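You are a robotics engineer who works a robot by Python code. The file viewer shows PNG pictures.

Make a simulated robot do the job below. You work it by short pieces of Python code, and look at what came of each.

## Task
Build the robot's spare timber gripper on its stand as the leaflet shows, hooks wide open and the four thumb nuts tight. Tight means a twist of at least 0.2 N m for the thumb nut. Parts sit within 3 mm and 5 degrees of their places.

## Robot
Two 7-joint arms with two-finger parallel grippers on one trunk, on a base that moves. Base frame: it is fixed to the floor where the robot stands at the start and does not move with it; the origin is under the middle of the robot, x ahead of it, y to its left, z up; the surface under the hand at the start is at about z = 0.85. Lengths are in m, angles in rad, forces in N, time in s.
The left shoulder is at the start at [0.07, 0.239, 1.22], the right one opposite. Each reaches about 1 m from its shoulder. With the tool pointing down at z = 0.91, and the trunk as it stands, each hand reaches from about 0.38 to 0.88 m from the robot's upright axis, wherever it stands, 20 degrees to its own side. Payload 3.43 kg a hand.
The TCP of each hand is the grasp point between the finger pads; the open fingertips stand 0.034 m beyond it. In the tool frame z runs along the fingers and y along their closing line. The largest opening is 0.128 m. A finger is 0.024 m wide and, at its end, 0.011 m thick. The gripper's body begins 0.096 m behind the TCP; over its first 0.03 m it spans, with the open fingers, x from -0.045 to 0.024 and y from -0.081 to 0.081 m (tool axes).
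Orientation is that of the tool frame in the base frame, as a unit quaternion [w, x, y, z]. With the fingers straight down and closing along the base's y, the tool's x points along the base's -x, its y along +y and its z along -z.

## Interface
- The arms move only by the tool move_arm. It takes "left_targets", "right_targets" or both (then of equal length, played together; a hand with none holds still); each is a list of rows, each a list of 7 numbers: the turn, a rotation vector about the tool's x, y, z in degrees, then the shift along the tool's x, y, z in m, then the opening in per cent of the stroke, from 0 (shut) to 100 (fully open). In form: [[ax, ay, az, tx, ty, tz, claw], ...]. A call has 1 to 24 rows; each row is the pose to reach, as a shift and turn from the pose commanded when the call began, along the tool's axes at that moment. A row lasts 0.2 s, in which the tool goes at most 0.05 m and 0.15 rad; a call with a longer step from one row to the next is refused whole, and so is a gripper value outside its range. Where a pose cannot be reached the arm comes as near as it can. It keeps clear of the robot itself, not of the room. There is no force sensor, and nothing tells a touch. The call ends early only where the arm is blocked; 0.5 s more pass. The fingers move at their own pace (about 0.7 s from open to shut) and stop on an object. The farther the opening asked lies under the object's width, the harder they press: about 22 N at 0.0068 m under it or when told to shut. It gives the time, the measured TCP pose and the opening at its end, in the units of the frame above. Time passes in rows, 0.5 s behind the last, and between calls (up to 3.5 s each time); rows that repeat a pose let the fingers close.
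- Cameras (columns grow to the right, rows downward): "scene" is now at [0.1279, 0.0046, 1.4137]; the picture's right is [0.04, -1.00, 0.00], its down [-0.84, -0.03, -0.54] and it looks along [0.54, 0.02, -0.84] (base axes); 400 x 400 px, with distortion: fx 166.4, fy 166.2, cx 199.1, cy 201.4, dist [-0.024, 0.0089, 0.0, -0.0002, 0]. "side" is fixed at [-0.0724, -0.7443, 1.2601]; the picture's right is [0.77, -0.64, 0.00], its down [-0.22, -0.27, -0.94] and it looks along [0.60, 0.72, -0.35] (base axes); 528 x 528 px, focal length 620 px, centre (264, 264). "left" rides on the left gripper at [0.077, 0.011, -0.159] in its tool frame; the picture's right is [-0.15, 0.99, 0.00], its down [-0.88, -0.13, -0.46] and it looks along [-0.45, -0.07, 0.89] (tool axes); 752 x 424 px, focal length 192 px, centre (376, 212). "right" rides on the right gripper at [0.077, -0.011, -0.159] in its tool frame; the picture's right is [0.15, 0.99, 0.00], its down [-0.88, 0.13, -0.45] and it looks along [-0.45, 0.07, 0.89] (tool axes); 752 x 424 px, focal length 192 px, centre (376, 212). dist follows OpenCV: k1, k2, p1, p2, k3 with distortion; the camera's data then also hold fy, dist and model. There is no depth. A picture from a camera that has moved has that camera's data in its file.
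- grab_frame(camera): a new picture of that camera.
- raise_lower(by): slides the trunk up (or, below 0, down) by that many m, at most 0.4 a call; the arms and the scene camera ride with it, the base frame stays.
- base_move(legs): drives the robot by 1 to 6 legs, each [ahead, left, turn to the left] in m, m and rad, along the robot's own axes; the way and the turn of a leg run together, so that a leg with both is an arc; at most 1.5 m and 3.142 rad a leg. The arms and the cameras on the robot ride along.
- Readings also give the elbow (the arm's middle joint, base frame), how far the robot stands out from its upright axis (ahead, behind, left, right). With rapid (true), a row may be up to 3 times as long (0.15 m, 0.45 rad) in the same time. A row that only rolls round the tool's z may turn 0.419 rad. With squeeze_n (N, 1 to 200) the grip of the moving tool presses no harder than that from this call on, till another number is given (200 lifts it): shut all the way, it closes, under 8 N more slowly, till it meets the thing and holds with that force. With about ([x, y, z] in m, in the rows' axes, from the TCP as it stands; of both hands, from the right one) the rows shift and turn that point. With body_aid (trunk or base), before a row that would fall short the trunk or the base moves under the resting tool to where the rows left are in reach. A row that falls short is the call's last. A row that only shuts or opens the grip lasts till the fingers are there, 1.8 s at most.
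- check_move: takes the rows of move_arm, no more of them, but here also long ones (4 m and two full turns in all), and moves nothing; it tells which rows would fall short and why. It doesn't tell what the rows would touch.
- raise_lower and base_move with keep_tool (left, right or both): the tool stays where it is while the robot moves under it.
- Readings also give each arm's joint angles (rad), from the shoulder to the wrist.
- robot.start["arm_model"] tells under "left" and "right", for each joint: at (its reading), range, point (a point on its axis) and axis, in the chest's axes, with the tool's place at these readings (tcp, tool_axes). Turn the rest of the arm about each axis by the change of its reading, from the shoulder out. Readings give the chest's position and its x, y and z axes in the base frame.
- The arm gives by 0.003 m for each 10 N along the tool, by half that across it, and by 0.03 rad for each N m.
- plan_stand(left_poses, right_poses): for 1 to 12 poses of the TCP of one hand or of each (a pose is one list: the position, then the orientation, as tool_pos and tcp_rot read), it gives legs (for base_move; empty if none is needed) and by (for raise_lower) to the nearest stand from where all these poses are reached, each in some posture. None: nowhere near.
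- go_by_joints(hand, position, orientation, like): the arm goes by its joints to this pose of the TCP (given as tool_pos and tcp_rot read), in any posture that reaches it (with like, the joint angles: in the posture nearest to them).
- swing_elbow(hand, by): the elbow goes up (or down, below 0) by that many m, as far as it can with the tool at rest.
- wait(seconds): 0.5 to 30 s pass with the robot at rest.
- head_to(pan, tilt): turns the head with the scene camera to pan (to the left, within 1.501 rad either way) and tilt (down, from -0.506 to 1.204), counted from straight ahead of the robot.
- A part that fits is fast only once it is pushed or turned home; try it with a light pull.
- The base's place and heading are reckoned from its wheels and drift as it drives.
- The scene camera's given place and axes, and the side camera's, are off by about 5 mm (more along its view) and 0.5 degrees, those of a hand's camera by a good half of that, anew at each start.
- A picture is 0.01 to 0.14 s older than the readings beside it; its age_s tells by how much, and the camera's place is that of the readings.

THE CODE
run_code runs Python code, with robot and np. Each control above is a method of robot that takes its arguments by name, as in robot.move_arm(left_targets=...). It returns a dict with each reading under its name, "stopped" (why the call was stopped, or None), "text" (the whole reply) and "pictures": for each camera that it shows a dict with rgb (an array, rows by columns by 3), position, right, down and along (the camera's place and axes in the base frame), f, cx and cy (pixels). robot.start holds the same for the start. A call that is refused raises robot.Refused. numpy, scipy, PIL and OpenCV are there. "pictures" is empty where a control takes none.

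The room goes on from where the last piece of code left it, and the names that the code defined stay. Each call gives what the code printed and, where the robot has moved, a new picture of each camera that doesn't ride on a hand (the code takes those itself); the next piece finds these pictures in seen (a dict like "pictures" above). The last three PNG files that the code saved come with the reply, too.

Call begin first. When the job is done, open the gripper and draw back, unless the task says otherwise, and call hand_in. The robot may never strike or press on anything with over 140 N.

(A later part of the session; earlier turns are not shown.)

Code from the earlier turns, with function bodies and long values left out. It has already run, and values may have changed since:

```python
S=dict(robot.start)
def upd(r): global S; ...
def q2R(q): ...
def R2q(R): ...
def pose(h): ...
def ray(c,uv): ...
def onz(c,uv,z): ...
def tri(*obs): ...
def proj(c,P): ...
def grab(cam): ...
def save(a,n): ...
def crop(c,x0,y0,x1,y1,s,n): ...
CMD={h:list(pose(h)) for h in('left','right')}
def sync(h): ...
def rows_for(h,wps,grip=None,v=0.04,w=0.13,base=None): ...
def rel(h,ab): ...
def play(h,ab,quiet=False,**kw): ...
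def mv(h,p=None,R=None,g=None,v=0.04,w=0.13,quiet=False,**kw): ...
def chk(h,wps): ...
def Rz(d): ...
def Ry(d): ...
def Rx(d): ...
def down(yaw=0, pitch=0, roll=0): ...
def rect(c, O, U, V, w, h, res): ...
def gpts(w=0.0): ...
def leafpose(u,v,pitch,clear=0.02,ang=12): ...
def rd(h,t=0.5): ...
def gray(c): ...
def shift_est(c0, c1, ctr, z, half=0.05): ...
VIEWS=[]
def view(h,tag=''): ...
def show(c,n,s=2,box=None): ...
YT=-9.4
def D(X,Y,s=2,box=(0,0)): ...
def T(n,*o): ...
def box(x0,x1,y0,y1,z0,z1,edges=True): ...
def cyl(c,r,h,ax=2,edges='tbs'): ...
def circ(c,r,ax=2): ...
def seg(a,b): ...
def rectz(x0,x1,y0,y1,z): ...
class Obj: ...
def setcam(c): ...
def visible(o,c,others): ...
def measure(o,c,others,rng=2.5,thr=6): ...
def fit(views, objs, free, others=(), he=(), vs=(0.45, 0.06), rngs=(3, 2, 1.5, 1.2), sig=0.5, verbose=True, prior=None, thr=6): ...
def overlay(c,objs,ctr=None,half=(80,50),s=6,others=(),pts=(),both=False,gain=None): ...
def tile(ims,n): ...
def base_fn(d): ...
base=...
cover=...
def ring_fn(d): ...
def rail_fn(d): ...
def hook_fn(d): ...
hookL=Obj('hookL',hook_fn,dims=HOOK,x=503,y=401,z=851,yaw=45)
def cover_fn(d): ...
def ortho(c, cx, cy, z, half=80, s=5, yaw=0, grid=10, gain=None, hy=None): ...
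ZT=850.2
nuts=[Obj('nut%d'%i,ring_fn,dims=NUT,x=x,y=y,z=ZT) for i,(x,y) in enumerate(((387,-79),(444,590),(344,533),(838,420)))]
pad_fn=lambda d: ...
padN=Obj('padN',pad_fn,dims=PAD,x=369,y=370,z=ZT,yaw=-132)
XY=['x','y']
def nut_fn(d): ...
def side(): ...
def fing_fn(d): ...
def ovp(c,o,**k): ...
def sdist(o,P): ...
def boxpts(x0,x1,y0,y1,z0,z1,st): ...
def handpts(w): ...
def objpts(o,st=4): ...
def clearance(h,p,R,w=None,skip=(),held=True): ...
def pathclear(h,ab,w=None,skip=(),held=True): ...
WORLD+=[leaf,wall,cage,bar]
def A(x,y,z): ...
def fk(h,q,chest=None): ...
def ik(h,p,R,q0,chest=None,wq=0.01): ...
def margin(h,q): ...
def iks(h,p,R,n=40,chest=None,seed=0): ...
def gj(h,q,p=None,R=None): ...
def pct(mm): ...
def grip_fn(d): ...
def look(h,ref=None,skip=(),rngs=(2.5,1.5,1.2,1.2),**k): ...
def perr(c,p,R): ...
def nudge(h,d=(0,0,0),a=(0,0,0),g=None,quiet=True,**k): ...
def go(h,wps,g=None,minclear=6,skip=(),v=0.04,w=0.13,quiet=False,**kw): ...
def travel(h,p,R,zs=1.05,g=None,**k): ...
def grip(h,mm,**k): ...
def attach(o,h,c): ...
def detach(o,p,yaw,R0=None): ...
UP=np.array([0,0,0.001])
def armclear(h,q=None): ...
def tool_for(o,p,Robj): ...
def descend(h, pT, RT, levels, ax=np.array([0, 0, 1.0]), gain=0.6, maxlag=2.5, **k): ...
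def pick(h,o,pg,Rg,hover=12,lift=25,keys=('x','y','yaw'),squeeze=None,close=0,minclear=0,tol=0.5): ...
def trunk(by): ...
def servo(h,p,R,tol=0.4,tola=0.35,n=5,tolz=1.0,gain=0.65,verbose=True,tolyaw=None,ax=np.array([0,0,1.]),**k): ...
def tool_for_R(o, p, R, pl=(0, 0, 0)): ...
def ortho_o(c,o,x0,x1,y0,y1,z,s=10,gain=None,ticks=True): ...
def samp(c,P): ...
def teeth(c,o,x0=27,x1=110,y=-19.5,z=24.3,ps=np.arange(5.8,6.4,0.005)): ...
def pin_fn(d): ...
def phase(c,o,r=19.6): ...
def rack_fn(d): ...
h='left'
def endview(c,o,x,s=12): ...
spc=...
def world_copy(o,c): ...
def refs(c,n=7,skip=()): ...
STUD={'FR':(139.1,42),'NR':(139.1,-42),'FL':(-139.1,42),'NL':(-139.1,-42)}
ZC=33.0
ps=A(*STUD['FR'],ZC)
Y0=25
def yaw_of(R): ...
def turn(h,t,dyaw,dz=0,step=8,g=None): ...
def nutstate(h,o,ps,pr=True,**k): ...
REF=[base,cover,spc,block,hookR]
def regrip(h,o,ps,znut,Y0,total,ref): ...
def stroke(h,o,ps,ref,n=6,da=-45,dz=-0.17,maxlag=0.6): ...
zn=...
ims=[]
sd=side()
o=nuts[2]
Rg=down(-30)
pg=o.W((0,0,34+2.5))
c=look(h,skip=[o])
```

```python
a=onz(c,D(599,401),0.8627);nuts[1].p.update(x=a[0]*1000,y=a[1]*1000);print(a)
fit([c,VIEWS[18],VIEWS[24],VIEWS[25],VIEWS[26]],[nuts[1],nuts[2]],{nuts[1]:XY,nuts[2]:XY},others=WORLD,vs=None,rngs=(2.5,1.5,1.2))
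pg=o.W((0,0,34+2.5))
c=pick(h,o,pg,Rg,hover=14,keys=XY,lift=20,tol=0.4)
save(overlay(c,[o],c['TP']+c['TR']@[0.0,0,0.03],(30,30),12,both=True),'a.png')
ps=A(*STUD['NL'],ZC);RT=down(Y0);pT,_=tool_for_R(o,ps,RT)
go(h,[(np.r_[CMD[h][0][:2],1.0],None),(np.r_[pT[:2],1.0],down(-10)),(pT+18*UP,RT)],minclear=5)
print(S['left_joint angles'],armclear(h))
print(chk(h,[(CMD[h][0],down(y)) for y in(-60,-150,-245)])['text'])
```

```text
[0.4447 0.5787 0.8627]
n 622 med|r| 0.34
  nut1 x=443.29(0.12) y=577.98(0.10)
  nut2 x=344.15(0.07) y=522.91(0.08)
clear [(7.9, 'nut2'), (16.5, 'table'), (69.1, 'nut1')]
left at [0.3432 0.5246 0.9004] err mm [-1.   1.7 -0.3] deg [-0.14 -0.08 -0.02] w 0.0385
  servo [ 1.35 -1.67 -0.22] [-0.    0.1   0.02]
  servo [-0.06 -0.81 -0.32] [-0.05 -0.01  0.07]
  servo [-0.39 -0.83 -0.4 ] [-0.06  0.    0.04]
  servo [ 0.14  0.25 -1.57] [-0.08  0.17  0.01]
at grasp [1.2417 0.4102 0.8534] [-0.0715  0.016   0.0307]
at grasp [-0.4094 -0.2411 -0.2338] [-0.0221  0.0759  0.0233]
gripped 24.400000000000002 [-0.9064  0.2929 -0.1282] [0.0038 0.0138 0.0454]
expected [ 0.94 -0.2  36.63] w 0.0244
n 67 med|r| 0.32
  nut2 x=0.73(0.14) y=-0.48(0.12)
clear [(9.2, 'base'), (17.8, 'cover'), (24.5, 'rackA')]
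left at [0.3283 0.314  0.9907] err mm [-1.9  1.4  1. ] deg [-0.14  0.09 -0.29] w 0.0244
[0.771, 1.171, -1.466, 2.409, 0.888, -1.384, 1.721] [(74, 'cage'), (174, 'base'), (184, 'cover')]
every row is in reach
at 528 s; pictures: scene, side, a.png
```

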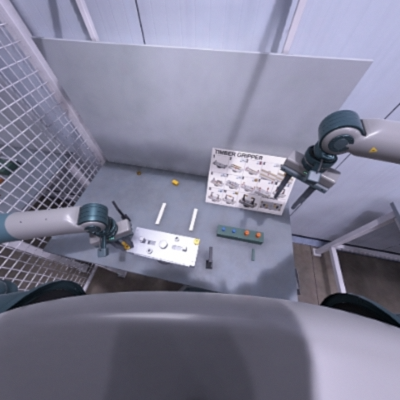

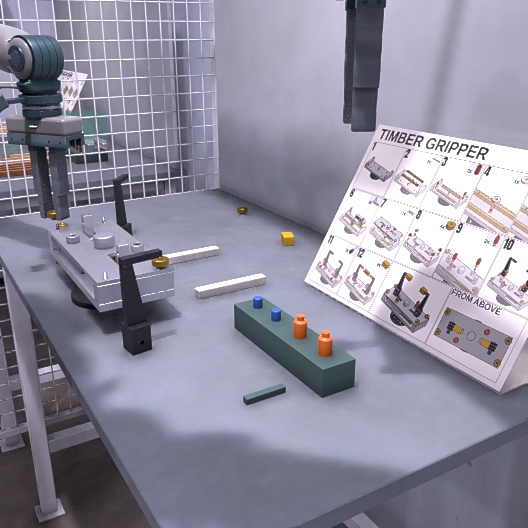

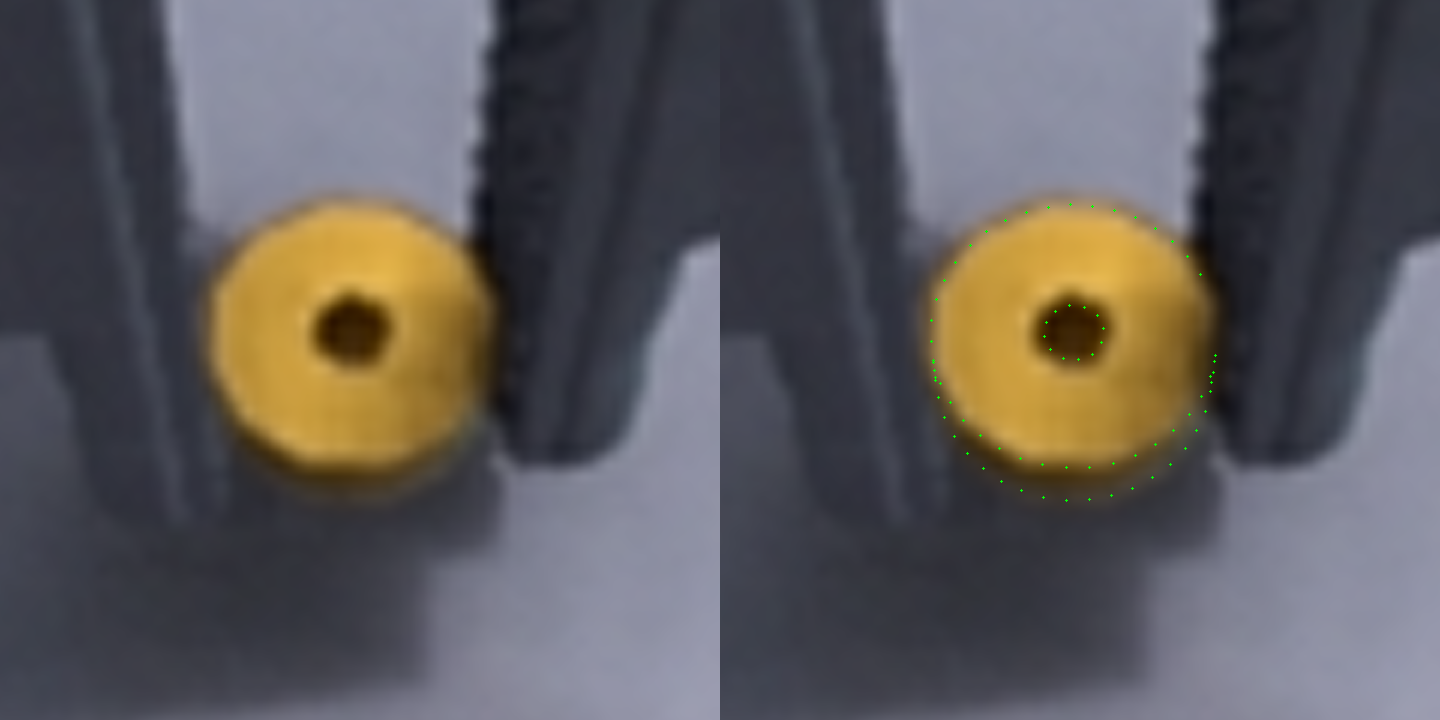

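```python
def start_nut(h,o,ps,Y0,ref):
    RT=down(Y0);pT,_=tool_for_R(o,ps,RT)
    mv(h,pT+16*UP+(CMD[h][0]-pose(h)[0])*np.array([1,1,0]),RT,quiet=True)
    c=servo(h,pT+13.5*UP,RT,ref=ref,n=6,tolz=1.3,tol=0.35,gain=0.55)
    c,lag=descend(h,pT,RT,[11.5,10,8.5,7,5.5,4,2.5],ref=ref,gain=0.5,maxlag=1.8)
    z=-perr(c,pT,RT)[0][2]
    return c,z
def stroke2(h,o,ps,ref,n=6,da=-45,dz=-0.15):
    L=[];w0=None
    for i in range(n):
        turn(h,(o.p['x'],o.p['y']),da,dz=dz)
        c,d,a,ce=nutstate(h,o,ps,pr=False,ref=ref);L.append((d[2],a[2],S[h+'_grip_width']*1000,np.hypot(*d[:2])))
        if a[2]>0.6 and d[2]<2.2: break
    L=np.array(L);print(' z',np.round(L[:,0],2),'lag',np.round(L[:,1],2),'w',L[:,2],'lat %.1f'%L[:,3].max(),'j7 %.2f'%S[h+'_joint angles'][6])
    return c,L,(L[-1,1]>0.6 and L[-1,0]<2.2),-da*len(L)
def screw(h,o,ps,Y0,ref,zn,back,nmax=8):
    for k in range(nmax):
        regrip(h,o,ps,zn,Y0,back,ref);nudge(h,(0,0,-1.0))
        c,L,tight,back=stroke2(h,o,ps,ref);zn=max(L[-2:,0].mean()-0.1,0.3)
        if tight or zn<0.6: break
    return zn,back,tight
def finish(h,o,ps,Y0,ref,zn,back):
    # fresh grip, then turn slowly over one flat; the jaws opening up shows they slip on a nut that no longer turns
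    regrip(h,o,ps,zn,Y0,back,ref);L=[]
    for i in range(10):
        turn(h,(o.p['x'],o.p['y']),-9,dz=0,step=3)
        c,d,a,ce=nutstate(h,o,ps,pr=False,ref=ref);L.append((d[2],a[2],S[h+'_grip_width']*1000))
    L=np.array(L);print('finish z',np.round(L[:,0],2),'\n lag',np.round(L[:,1],2),'\n w',L[:,2])
    return L
o.p.update(x=0.8,y=-0.2)
Y0=60;REF=[base,cover,spc,padN,hookL]
c,z=start_nut(h,o,ps,Y0,REF)
print(S['left_joint angles'])
assert z<7.5
c,L,tight,back=stroke2(h,o,ps,REF,dz=-0.1);zn=L[-2:,0].mean()-0.1
print(S['left_joint angles'],armclear(h))
```

```text
servo [-0.28  0.37 -4.27] [ 0.16 -0.05  0.21]
  servo [-0.25  0.03 -0.48] [ 0.21 -0.11  0.26]
  aim 11.5 at 12.01 lag 0.51 lat [-0.33  0.33  0.  ] ang [0.18 0.01 0.27] w 0.0244
  aim 10.0 at 10.25 lag 0.25 lat [-0.19  0.35  0.  ] ang [ 0.24 -0.04  0.24] w 0.0244
  aim 8.5 at 8.81 lag 0.31 lat [-0.33 -0.97  0.  ] ang [ 0.18 -0.05  0.33] w 0.0244
  aim 7.0 at 6.51 lag -0.49 lat [-0.27 -0.73  0.  ] ang [0.22 0.05 0.29] w 0.0244
  aim 5.5 at 4.36 lag -1.14 lat [-0.43 -0.04  0.  ] ang [-0.05 -0.05 -0.18] w 0.024
  aim 4.0 at 4.48 lag 0.48 lat [-0.62 -0.42  0.  ] ang [-0.13  0.07 -0.19] w 0.0243
  aim 2.5 at 4.57 lag 2.07 lat [-0.5  -0.36  0.  ] ang [-0.17  0.08 -0.21] w 0.0243
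  lagging
[0.661, 1.147, -1.368, 2.379, 0.853, -1.405, 2.309]
 z [4.25 3.91 3.79 3.58 3.81 3.56] lag [0.33 0.34 0.23 0.29 0.42 0.18] w [23.5 23.5 23.5 23.5 23.5 23.5] lat 0.3 j7 -2.16
[1.299, 1.091, -2.154, 2.382, 0.822, -1.147, -2.162] [(80, 'cage'), (158, 'base'), (168, 'cover')]
at 544 s; pictures: scene, side
```

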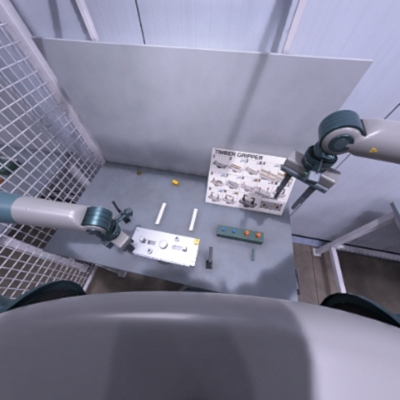

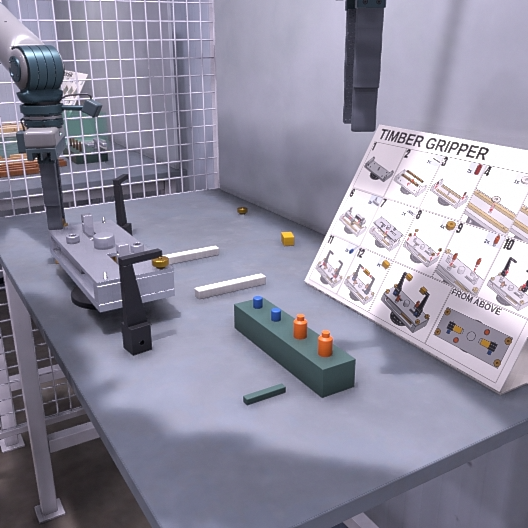

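```python
zn,back,tight=screw(h,o,ps,Y0,REF,zn,back)
print(zn,back,tight)
L=finish(h,o,ps,Y0,REF,zn,back)
```

```text
regrip: nut seen off [-0.01  0.08] in hand [-0.11 -0.11 36.36] w 23.400000000000002
 z [3.56 3.6  3.18 3.23 3.06 3.19] lag [ 0.16  0.19 -0.09  0.1  -0.03 -0.19] w [23.4 23.4 23.4 23.4 23.4 23.4] lat 0.4 j7 -2.17
regrip: nut seen off [ 0.23 -0.11] in hand [ 0.41  0.23 36.38] w 23.3
 z [3.24 3.08 2.88 3.   2.98 3.  ] lag [ 0.11  0.   -0.14  0.18 -0.08 -0.16] w [23.3 23.3 23.3 23.3 23.3 23.3] lat 0.4 j7 -2.18
regrip: nut seen off [ 0.03 -0.07] in hand [-0.09 -0.16 36.44] w 23.400000000000002
 z [3.08 2.71 1.94 2.19 2.26 2.07] lag [ 0.14  0.04 -0.17 -0.16 -0.12  0.22] w [23.4 23.4 23.4 23.4 23.4 23.4] lat 0.4 j7 -2.16
regrip: nut seen off [-0.02 -0.13] in hand [ 0.51 -0.15 36.98] w 23.3
 z [1.86 1.75 1.2  1.48 1.26 1.36] lag [0.14 0.22 0.14 0.11 0.21 0.14] w [23.3 23.3 23.3 23.3 23.3 23.3] lat 0.4 j7 -2.16
regrip: nut seen off [ 0.11 -0.14] in hand [ 0.15  0.01 37.41] w 23.3
 z [1.17 1.07 0.75 0.73] lag [0.17 0.18 0.54 1.05] w [23.3 23.3 23.3 23.4] lat 0.4 j7 -0.67
0.6436457862478041 180 True
regrip: nut seen off [ 0.01 -0.11] in hand [ 0.22  0.04 36.93] w 23.5
finish z [0.73 0.66 0.53 1.15 1.6  1.88 1.64 1.73 1.96 1.87] 
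 lag [0.69 0.2  0.91 0.6  0.28 0.24 0.1  0.93 0.6  0.24] 
 w [23.5 23.5 23.8 24.6 25.  24.4 23.7 23.6 24.7 25.2]
at 640 s; pictures: scene, side
```

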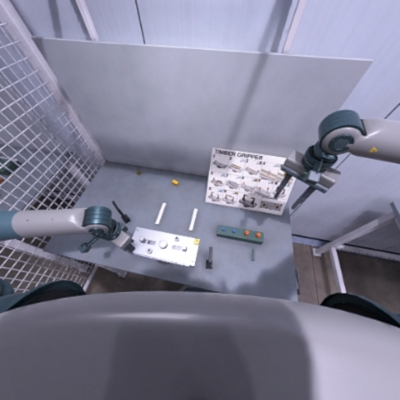

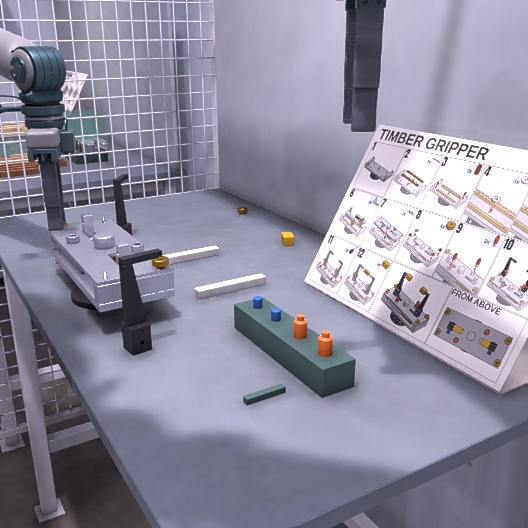

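```python
def leave_nut(h,o,ps,ref):
    grip(h,36);detach(o,ps+0.5*UP,0);nudge(h,(0,0,25),v=0.012)
    c=look(h,ref=ref);nudge(h,(0,0,15));sd=side()
    fit([c,sd],[o],{o:['x','y','z']},others=WORLD,vs=None,rngs=(1.5,1.2));print(base.L(o.local()[0]))
    return c,sd
c,sd=leave_nut(h,o,ps,REF)
o=nuts[1];Rg=down(-30);pg=o.W((0,0,34+2.5))
go(h,[((0.37,0.44,1.0),Rg)],g=pct(38));print(armclear(h),S['left_joint angles'],S['left_elbow'])
go(h,[(pg+45*UP,Rg)]);print(armclear(h),S['left_joint angles'],S['left_elbow'],S['stands out'])
c=look(h,skip=[o]);fit([c],[o],{o:XY},others=WORLD,vs=None,rngs=(2.5,1.5,1.2))
pg=o.W((0,0,34+2.5))
c=pick(h,o,pg,Rg,hover=14,keys=XY,lift=20,tol=0.4)
save(overlay(c,[o],c['TP']+c['TR']@[0.0,0,0.03],(30,30),12,both=True),'a.png')
ps=A(*STUD['FL'],ZC);RT=down(30);pT,_=tool_for_R(o,ps,RT)
go(h,[((0.40,0.52,0.99),None),((0.38,0.38,1.0),down(-10)),(np.r_[pT[:2],1.0],down(10)),(pT+18*UP,RT)],minclear=5)
print(S['left_joint angles'],armclear(h))
```

```text
n 151 med|r| 0.32
  nut2 x=329.85(0.12) y=311.60(0.14) z=936.06(0.15)
[-138.8329  -41.8236   33.9697]
clear [(24.7, 'nut2'), (29.1, 'base'), (34.2, 'rackA')]
left at [0.3668 0.4436 1.004 ] err mm [-3.2  3.6  4. ] deg [ 0.06  0.22 -0.02] w 0.0382
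[(49, 'cage'), (185, 'hookL'), (221, 'base')] [0.967, 1.41, -1.587, 2.194, 1.107, -1.147, 0.363] [0.1519, 0.6583, 1.3913]
clear [(35.6, 'nut1'), (47.5, 'table'), (77.2, 'cage')]
left at [0.4404 0.5807 0.933 ] err mm [-2.9  2.7  1.3] deg [-0.02  0.36 -0.02] w 0.0382
[(53, 'cage'), (159, 'hookL'), (271, 'cover')] [0.915, 1.335, -1.56, 1.639, 1.349, -0.962, -0.15] [0.1722, 0.6481, 1.3705] [0.507, 0.299, 0.715, 0.662]
n 77 med|r| 0.27
  nut1 x=442.07(0.14) y=577.59(0.13)
clear [(7.8, 'nut1'), (16.5, 'table'), (77.3, 'cage')]
left at [0.4403 0.5805 0.9012] err mm [-1.8  2.9  0.5] deg [-0.05  0.25  0.09] w 0.0382
  servo [ 1.78 -2.89 -1.52] [-0.03 -0.2  -0.04]
  servo [-0.13 -0.54 -0.33] [-0.04 -0.14 -0.08]
  servo [-0.44  1.03 -0.78] [-0.03 -0.13 -0.04]
  servo [-0.42  0.68 -0.34] [-0.   -0.13 -0.04]
at grasp [ 0.2094  0.0968 -1.1862] [ 0.0186 -0.2823 -0.0128]
at grasp [ 0.2824  0.2809 -0.2544] [-0.0091 -0.3256 -0.0048]
gripped 23.2 [0.368  1.1188 0.3368] [ 0.0119 -0.3661 -0.0215]
expected [ 0.04  1.27 36.16] w 0.0232
n 55 med|r| 0.28
  nut1 x=-0.53(0.14) y=-0.41(0.16)
clear [(9.2, 'base'), (17.8, 'cover'), (27.2, 'table')]
left at [0.4099 0.2997 0.992 ] err mm [-2.1  1.1  2.8] deg [ 0.    0.   -0.09] w 0.0232
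[0.909, 1.054, -1.468, 2.222, 1.019, -1.393, 1.721] [(91, 'cage'), (172, 'hookL'), (175, 'base')]
at 656 s; pictures: scene, side, a.png
```

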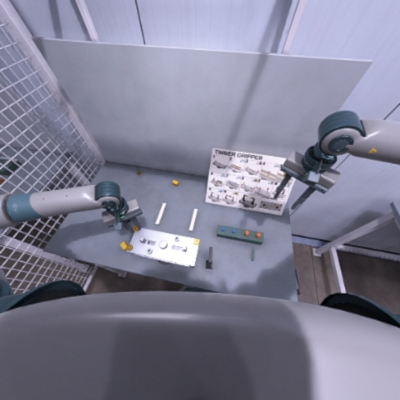

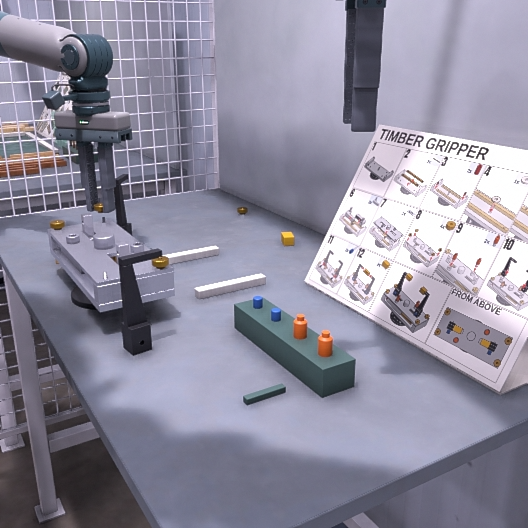

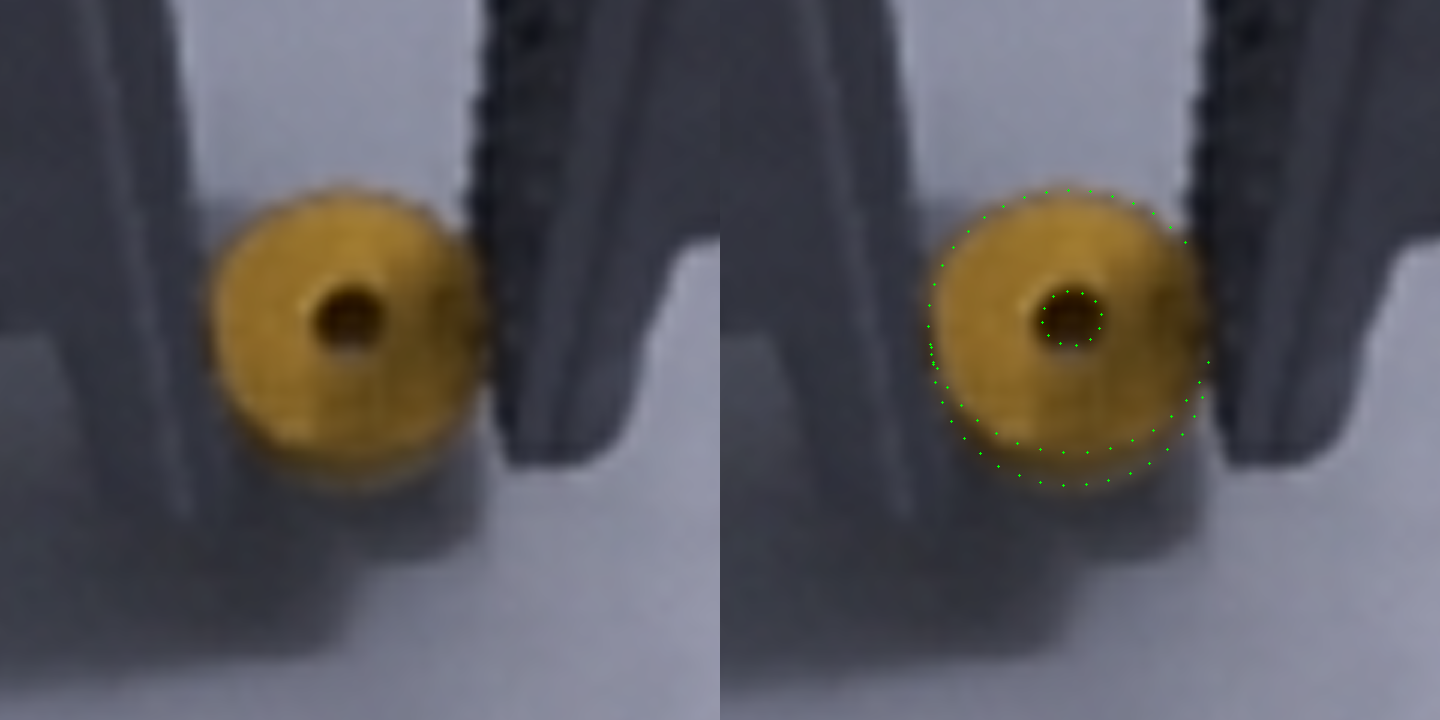

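```python
o.p.update(x=-0.3,y=-0.15)
Y0=60;REF=[base,cover,spc,padN,hookL]
c,z=start_nut(h,o,ps,Y0,REF)
print(S['left_joint angles'])
assert z<7.5
c,L,tight,back=stroke2(h,o,ps,REF,dz=-0.1);zn=L[-2:,0].mean()-0.1
print(S['left_joint angles'],armclear(h))
assert zn<z-0.3
zn,back,tight=screw(h,o,ps,Y0,REF,zn,back)
print(zn,back,tight)
L=finish(h,o,ps,Y0,REF,zn,back)
```

```text
servo [-0.03 -1.18 -5.43] [-0.03  0.29  0.05]
  servo [-0.15 -1.77 -0.95] [0.02 0.19 0.04]
  servo [ 0.02 -0.14 -0.71] [0.1  0.24 0.05]
  aim 11.5 at 11.22 lag -0.28 lat [-0.21 -0.12  0.  ] ang [0.11 0.16 0.09] w 0.0232
  aim 10.0 at 10.71 lag 0.71 lat [0.41 0.92 0.  ] ang [-0.04  0.29  0.1 ] w 0.0232
  aim 8.5 at 9.00 lag 0.50 lat [0.28 0.6  0.  ] ang [0.06 0.21 0.09] w 0.0232
  aim 7.0 at 7.00 lag 0.00 lat [0.09 0.61 0.  ] ang [0.04 0.18 0.1 ] w 0.0232
  aim 5.5 at 5.51 lag 0.01 lat [0.1  0.02 0.  ] ang [0.13 0.22 0.07] w 0.0233
  aim 4.0 at 5.53 lag 1.53 lat [0.14 0.02 0.  ] ang [0.11 0.25 0.08] w 0.0232
  aim 2.5 at 5.47 lag 2.97 lat [0.12 0.04 0.  ] ang [0.09 0.26 0.08] w 0.0232
  lagging
[0.834, 1.033, -1.408, 2.19, 0.984, -1.4, 2.222]
 z [5.49 5.12 4.82 4.6  4.51 4.35] lag [0.33 0.36 0.37 0.05 0.35 0.36] w [23.2 23.2 23.2 23.2 23.2 23.2] lat 0.4 j7 -2.28
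[1.403, 0.965, -2.138, 2.182, 1.04, -1.079, -2.279] [(100, 'cage'), (159, 'hookL'), (160, 'base')]
regrip: nut seen off [ 0.06 -0.13] in hand [ 0.34  0.04 36.72] w 23.099999999999998
 z [4.25 3.85 3.94 3.93 3.59 3.25] lag [ 0.19  0.21  0.2   0.19  0.22 -0.  ] w [23.1 23.1 23.1 23.1 23.1 23.1] lat 0.4 j7 -2.28
regrip: nut seen off [ 0.17 -0.07] in hand [ 0.02  0.   37.18] w 23.0
 z [3.13 2.95 2.81 2.63 2.46 2.26] lag [ 0.02 -0.07 -0.15 -0.16 -0.2   0.12] w [23. 23. 23. 23. 23. 23.] lat 0.4 j7 -2.28
regrip: nut seen off [ 0.17 -0.02] in hand [ 0.04 -0.03 36.75] w 23.2
 z [2.01 1.77 1.49 1.81 1.31 1.2 ] lag [ 0.2   0.06  0.08  0.01 -0.08 -0.05] w [23.2 23.2 23.2 23.2 23.2 23.2] lat 0.4 j7 -2.28
regrip: nut seen off [0.22 0.03] in hand [-0.51 -0.02 36.86] w 23.400000000000002
 z [1.05 0.58 0.23 0.8  0.26 0.14] lag [0.29 0.3  0.34 0.3  0.33 0.1 ] w [23.4 23.4 23.4 23.4 23.4 23.4] lat 0.5 j7 -2.27
0.3 270 False
regrip: nut seen off [0.24 0.19] in hand [-0.51  0.05 36.63] w 23.400000000000002
finish z [0.5  0.32 0.14 0.32 0.23 0.12 0.15 0.19 0.17 0.04] 
 lag [0.26 0.31 0.36 0.24 0.3  0.28 0.3  0.29 0.31 0.32] 
 w [23.4 23.4 23.4 23.4 23.4 23.4 23.4 23.4 23.4 23.4]
at 754 s; pictures: scene, side
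```

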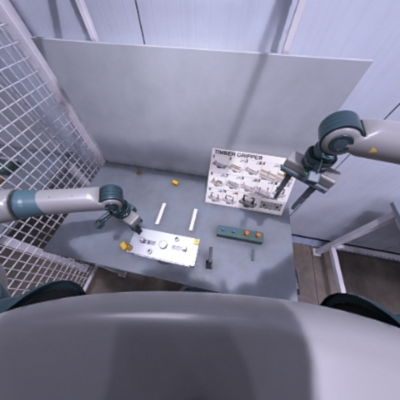

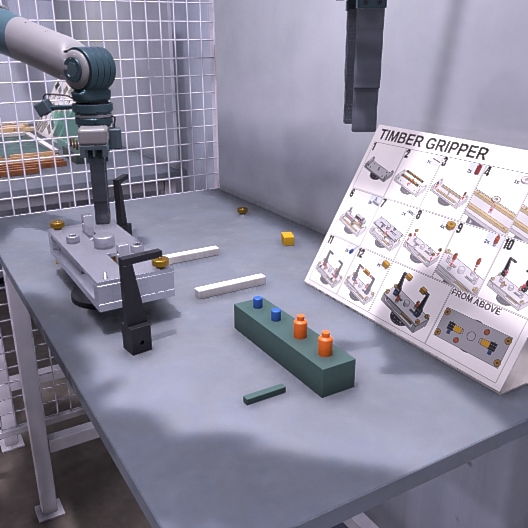

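```python
c,L,tight,b2=stroke2(h,o,ps,REF,n=4,dz=-0.1);back=90+b2
k=0
while not tight and k<3:
    regrip(h,o,ps,0.4,Y0,back,REF)
    c,L,tight,back=stroke2(h,o,ps,REF,dz=-0.12);k+=1
print(tight,back)
L=finish(h,o,ps,Y0,REF,0.5,back)
```

```text
z [-0.12  0.03] lag [0.21 0.69] w [23.4 23.4] lat 0.2 j7 -0.78
True 180
regrip: nut seen off [0.08 0.05] in hand [ 0.19 -0.11 36.66] w 23.5
finish z [0.67 0.84 0.74 0.92 1.08 1.39 1.55 1.85 2.15 2.29] 
 lag [0.85 0.16 0.93 0.54 0.47 0.59 0.14 0.06 0.19 0.71] 
 w [23.5 23.5 23.5 23.5 24.3 24.9 25.1 24.8 24.1 23.6]
at 774 s; pictures: scene, side
```

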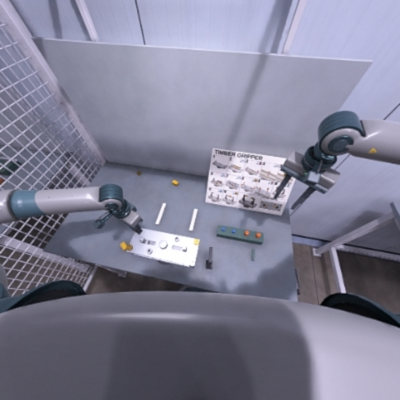

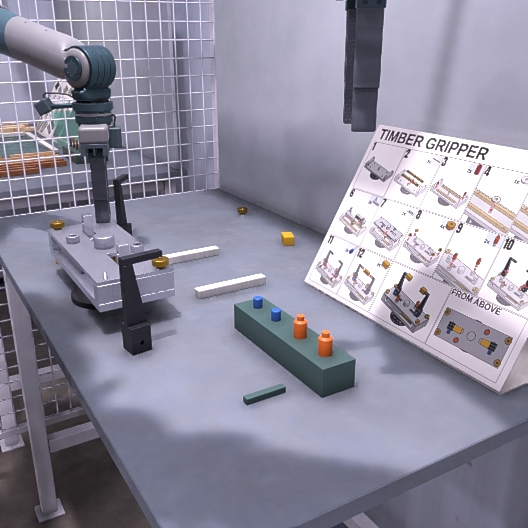

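```python
c,sd=leave_nut(h,o,ps,REF)
go('right',[((0.5,-0.3,1.33),down(YT-30))])
go(h,[((0.5,0.28,1.1),down(-20)),((0.6,0.3,1.31),down(-9))]);print(armclear(h),S['left_joint angles'])
trunk(-0.24)
o=nuts[3]
for pit in(0,10,15,20,25):
    Rg=down(-9,pit);pg=o.W((0,0,8.4))-Rg[:,2]*0.029
    print(pit,chk(h,[(pg+60*UP,Rg),(pg,Rg)])['text'][:120],clearance(h,pg,Rg,w=38)[:3])
```

```text
n 148 med|r| 0.23
  nut1 x=412.71(0.12) y=298.17(0.13) z=936.19(0.15)
[-138.8099   42.1148   34.0999]
clear [(258.8, 'org1'), (261.2, 'org0'), (288.2, 'block')]
right at [ 0.4967 -0.2984  1.331 ] err mm [-3.3  1.6  1. ] deg [ 0.15  0.07 -0.22] w 0.0539
clear [(29.8, 'rackA'), (34.6, 'nut1'), (40.9, 'base')]
left at [0.5946 0.3021 1.3125] err mm [-5.4  2.1  2.5] deg [-0.1   0.24  0.17] w 0.0354
[(124, 'cage'), (235, 'wall'), (432, 'hookL')] [1.623, 0.869, -1.361, 1.792, 1.66, -1.805, 0.782]
trunk [0.0041, 0.0006, 1.2094] [array([-5. ,  1.5,  3.2]), array([-3.9, -0.5,  2.9])]
0 left hand would fall short: row 1, 2 (row 1: the arm is stretched; short by 0.008 m and 0.0 rad; no clear posture reache [(3.4, 'table'), (6.5, 'nut3'), (22.9, 'wall')]
10 every row is in reach [(1.4, 'table'), (6.5, 'nut3'), (45.3, 'wall')]
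15 every row is in reach [(0.5, 'table'), (6.5, 'nut3'), (55.2, 'wall')]
20 every row is in reach [(-0.4, 'table'), (6.5, 'nut3'), (55.1, 'wall')]
25 every row is in reach [(-1.2, 'table'), (6.5, 'nut3'), (55.1, 'wall')]
at 786 s; pictures: scene, side
```

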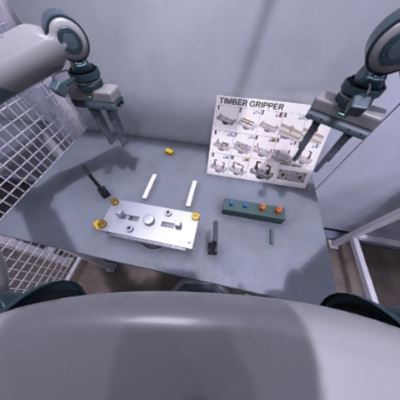

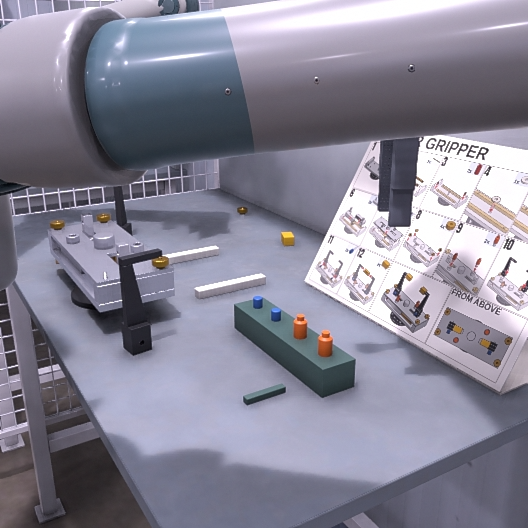

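```python
Rg=down(-9,15);pg=o.W((0,0,8.4))-Rg[:,2]*0.0305
go(h,[((0.72,0.37,1.02),down(-9,10))],g=pct(38));print(armclear(h),S['left_elbow'])
go(h,[(pg+60*UP,Rg)]);print(armclear(h),S['left_elbow'],S['left_joint angles'])
go(h,[(pg+30*UP,Rg)]);print(armclear(h),S['left_elbow'],S['left_joint angles'])
c=look(h,skip=[o]);fit([c],[o],{o:XY},others=WORLD,vs=None,rngs=(2.5,1.5,1.2))
save(overlay(c,WORLD,s=2),'a.png')
pg=o.W((0,0,8.4))-Rg[:,2]*0.0305
print(clearance(h,pg,Rg)[:3])
```

```text
clear [(120.5, 'hookL'), (134.2, 'table'), (147.9, 'nut3')]
left at [0.7158 0.3723 1.0234] err mm [-4.2  2.3  3.4] deg [-0.14 -0.12  0.01] w 0.0385
[(129, 'cage'), (156, 'wall'), (178, 'hookL')] [0.3761, 0.5386, 1.2009]
clear [(50.3, 'nut3'), (55.6, 'wall'), (61.9, 'table')]
left at [0.8162 0.4202 0.9511] err mm [-6.   2.1  3. ] deg [-0.02  0.48 -0.26] w 0.0385
[(78, 'wall'), (126, 'hookL'), (172, 'base')] [0.4152, 0.4868, 1.1701] [1.428, 0.686, -1.34, 0.965, 1.375, -1.365, 0.103]
clear [(21.6, 'nut3'), (31.9, 'table'), (55.6, 'wall')]
left at [0.8168 0.4201 0.9201] err mm [-5.4  2.   2. ] deg [ 0.09  0.36 -0.25] w 0.0385
[(76, 'wall'), (105, 'hookL'), (162, 'base')] [0.419, 0.4854, 1.156] [1.384, 0.675, -1.335, 0.944, 1.36, -1.321, 0.093]
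n 72 med|r| 0.21
  nut3 x=830.44(0.17) y=416.80(0.15)
[(1.9, 'table'), (6.8, 'nut3'), (55.1, 'wall')]
at 790 s; pictures: scene, side, a.png
```

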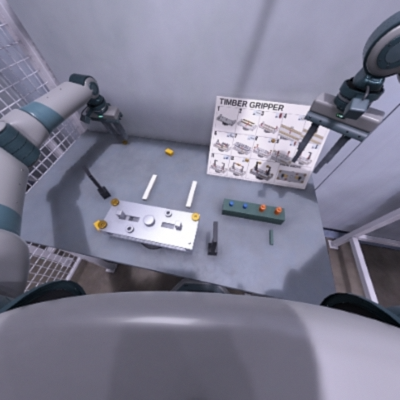

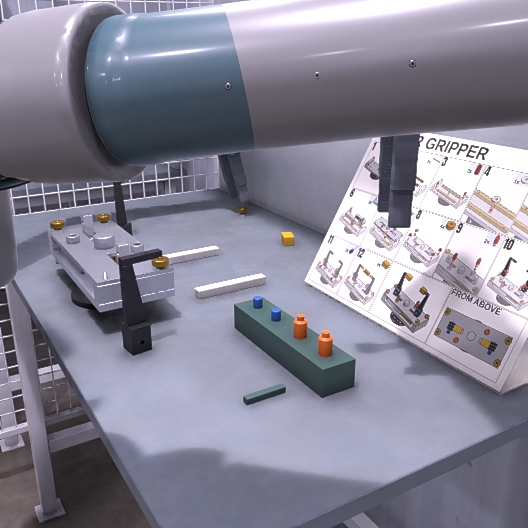

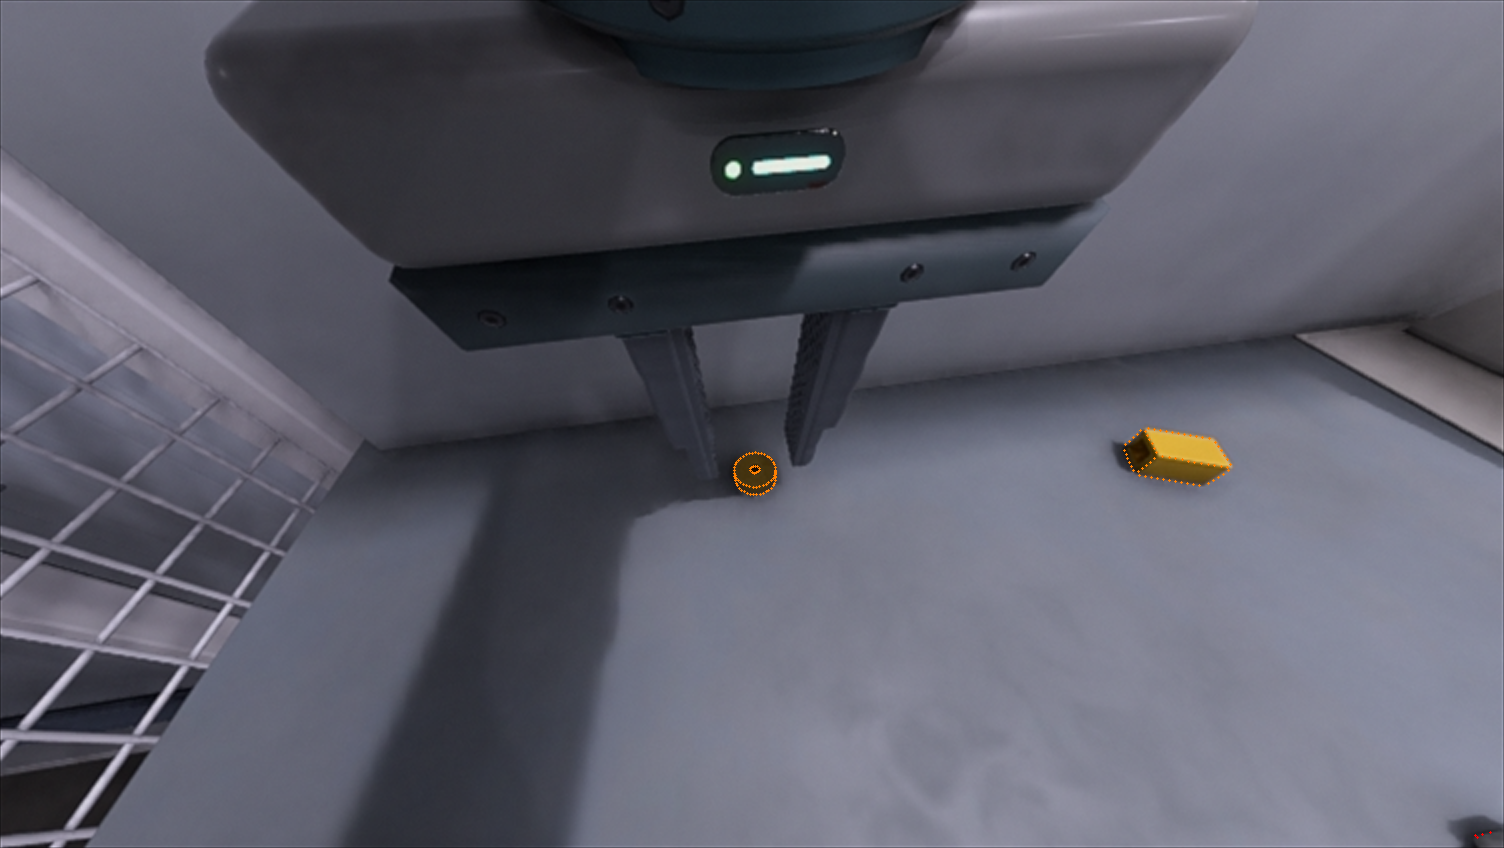

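```python
c=pick(h,o,pg,Rg,hover=14,keys=(),lift=25,tol=0.5)
save(overlay(c,[o],c['TP']+c['TR']@[0.0,0,0.03],(30,30),12,both=True),'a.png')
stage=np.array([0.56,0.135,ZT/1000])
pT,RT=tool_for_R(o,stage,Rg)
go(h,[((0.74,0.33,0.98),None),(pT+80*UP,None),(pT+12*UP,None)]);print(armclear(h))
c=servo(h,pT+8*UP,RT,n=1,tol=1,tolz=1.2)
c,lag=descend(h,pT,RT,[4,2,0.5,-0.7],maxlag=1.3)
grip(h,38);detach(o,stage,0)
nudge(h,(0,0,30),v=0.012)
Rg=down(-9);go(h,[(stage+70*UP,Rg)])
c=look(h,skip=[o]);fit([c],[o],{o:XY},others=WORLD,vs=None,rngs=(3,2,1.5,1.2))
save(overlay(c,[o],stage,(30,30),12,both=True),'b.png')
```

```text
clear [(8.9, 'nut3'), (15.9, 'table'), (55.1, 'wall')]
left at [0.8171 0.4205 0.9044] err mm [-5.5  2.5  2.3] deg [ 0.09  0.36 -0.25] w 0.0385
  servo [ 4.52 -2.18 -2.18] [-0.02 -0.36  0.23]
  servo [ 1.03  0.08 -0.01] [-0.05  0.13  0.23]
  servo [ 0.76 -0.01 -0.15] [-0.05  0.15  0.24]
  servo [ 0.4  -0.26 -0.09] [-0.05  0.15  0.21]
at grasp [-0.2305 -0.7524 -1.0642] [-0.058   0.1383  0.279 ]
at grasp [-0.3334  0.8962  0.9372] [-0.0449  0.143   0.2065]
gripped 24.400000000000002 [-0.2328  0.6864  1.2011] [-0.0634  0.0515  0.1989]
expected [ 2.22  0.62 37.36] w 0.0244
clear [(12.0, 'table'), (55.5, 'wall'), (57.5, 'spacers')]
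left at [0.5476 0.1371 0.9011] err mm [-4.9  1.5  2.2] deg [ 0.15  0.1  -0.12] w 0.0244
[(83, 'hookL'), (114, 'cover'), (120, 'base')]
  servo [ 4.48 -1.39 -6.95] [-0.11  0.07  0.16]
  servo [ 0.19 -1.63 -0.73] [-0.09  0.06  0.22]
  aim 4.0 at 4.79 lag 0.79 lat [0.54 0.08 0.  ] ang [-0.11  0.07  0.19] w 0.0244
  aim 2.0 at 2.84 lag 0.84 lat [ 0.66 -0.22  0.  ] ang [-0.08  0.16  0.22] w 0.0244
  aim 0.5 at 0.39 lag -0.11 lat [0.47 0.18 0.  ] ang [-0.05  0.04  0.2 ] w 0.0244
  aim -0.7 at 0.17 lag 0.87 lat [-0.49  0.4   0.  ] ang [-0.13  0.15  0.16] w 0.0244
clear [(16.9, 'nut3'), (28.5, 'table'), (53.0, 'spacers')]
left at [0.5539 0.1375 0.9225] err mm [-6.1  2.5  2.3] deg [-0.23  0.02 -0.29] w 0.0378
n 76 med|r| 0.23
  nut3 x=560.68(0.14) y=133.61(0.12)
at 804 s; pictures: scene, side, a.png, b.png
```

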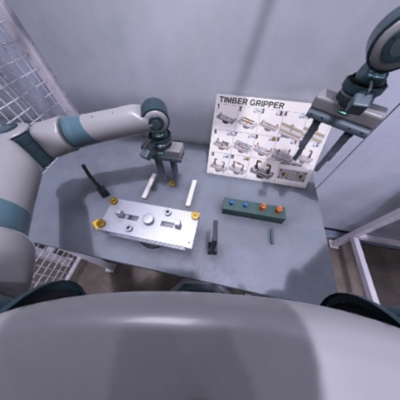

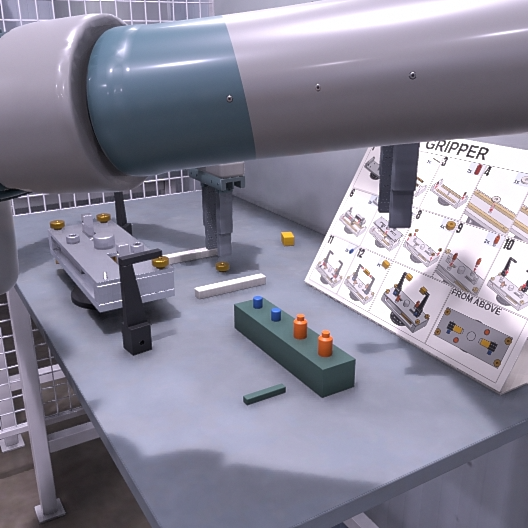

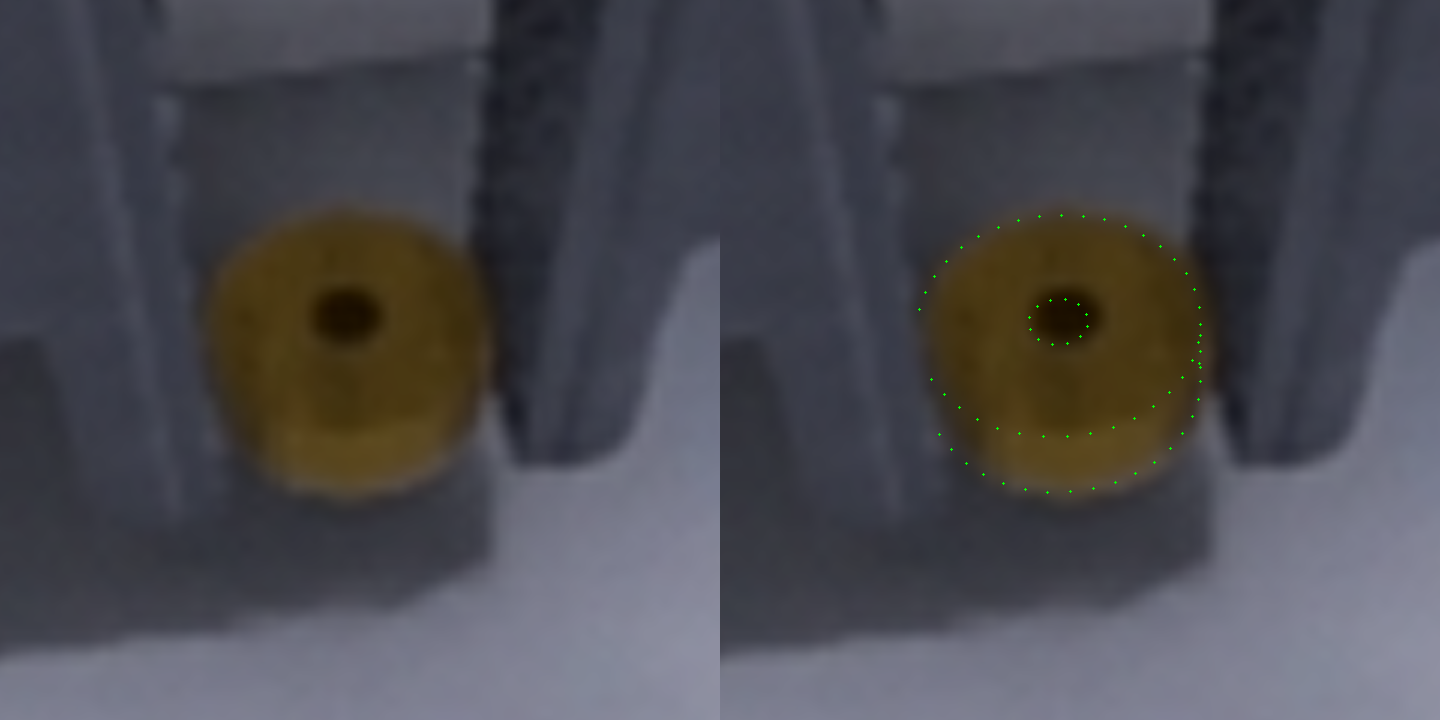

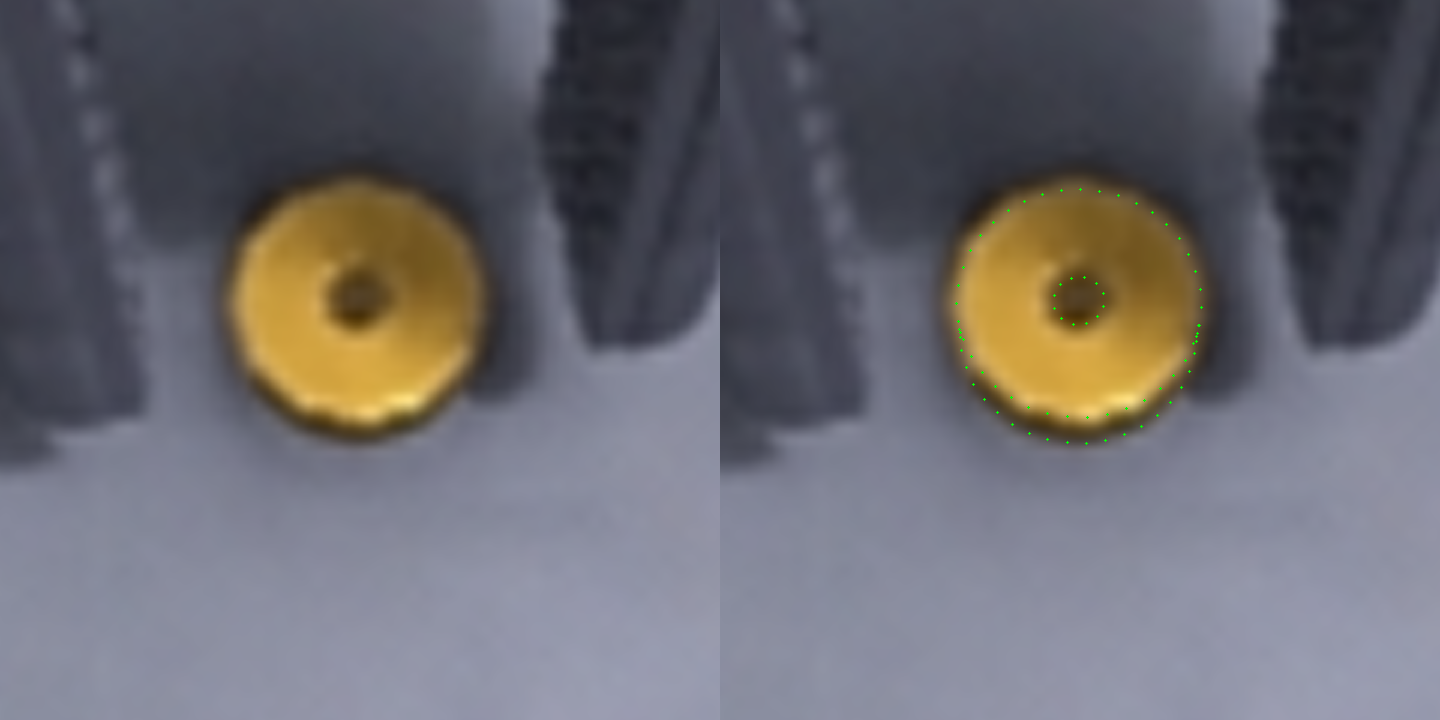

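```python
CMD[h][0]=c['TP'].copy()
pg=o.W((0,0,34+2.5))
c=pick(h,o,pg,Rg,hover=14,keys=XY,lift=20,tol=0.4)
trunk(0.235)
ps=A(*STUD['NR'],ZC);RT=down(10);pT,_=tool_for_R(o,ps,RT)
go(h,[((0.40,0.1,1.03),down(0)),(np.r_[pT[:2],1.02],RT),(pT+18*UP,RT)],minclear=5)
print(S['left_joint angles'],armclear(h))
print(chk(h,[(CMD[h][0],down(y)) for y in(35,-60,-150,-235)])['text'])
print([clearance(h,pT,down(y),w=36,held=False,skip=[base,cover])[0] for y in range(0,360,45)])
```

```text
clear [(7.6, 'nut3'), (16.5, 'table'), (51.5, 'spacers')]
left at [0.5619 0.1332 0.9007] err mm [ 1.2 -0.4 -0. ] deg [-0.11  0.01 -0.29] w 0.0378
  servo [-0.52 -0.32 -0.3 ] [0.2  0.02 0.17]
  servo [-0.49 -0.5  -0.19] [0.2  0.06 0.16]
  servo [-0.4  -0.59 -0.22] [0.2  0.05 0.16]
  servo [-0.42 -0.59 -0.17] [0.21 0.05 0.15]
at grasp [ 0.2854  0.3334 -1.0382] [ 0.1328 -0.0215  0.2017]
at grasp [0.5943 0.0633 0.8862] [0.2182 0.013  0.1839]
gripped 24.7 [0.7039 0.1772 1.2452] [ 0.1623 -0.0507  0.1899]
expected [-0.68  0.39 35.25] w 0.0247
n 76 med|r| 0.46
  nut3 x=-1.00(0.14) y=-0.18(0.14)
trunk [0.0071, -0.0014, 1.4389] [array([ 0. ,  0.4, -1. ]), array([-2.5, -1.1,  0.9])]
clear [(9.1, 'base'), (17.8, 'cover'), (21.8, 'rackB')]
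left at [0.2848 0.0361 0.9876] err mm [ 0.5 -1.2 -0.7] deg [-0.03  0.34 -0.24] w 0.0247
[0.965, 0.335, -1.765, 2.356, 0.892, -1.709, 2.197] [(139, 'hookR'), (147, 'hookL'), (170, 'base')]
left hand would fall short: row 4 (row 4: joint 6, 7 at its end (1 is at the shoulder); short by 0.001 m and 0.89 rad; another posture of the arm reaches the last pose; with body_aid the robot looks for a place from which the rows are in reach)
[(25.1, 'rackB'), (30.5, 'rackB'), (14.7, 'rackB'), (14.6, 'rackB'), (25.1, 'rackB'), (30.5, 'rackB'), (14.7, 'rackB'), (14.6, 'rackB')]
at 816 s; pictures: scene, side
```

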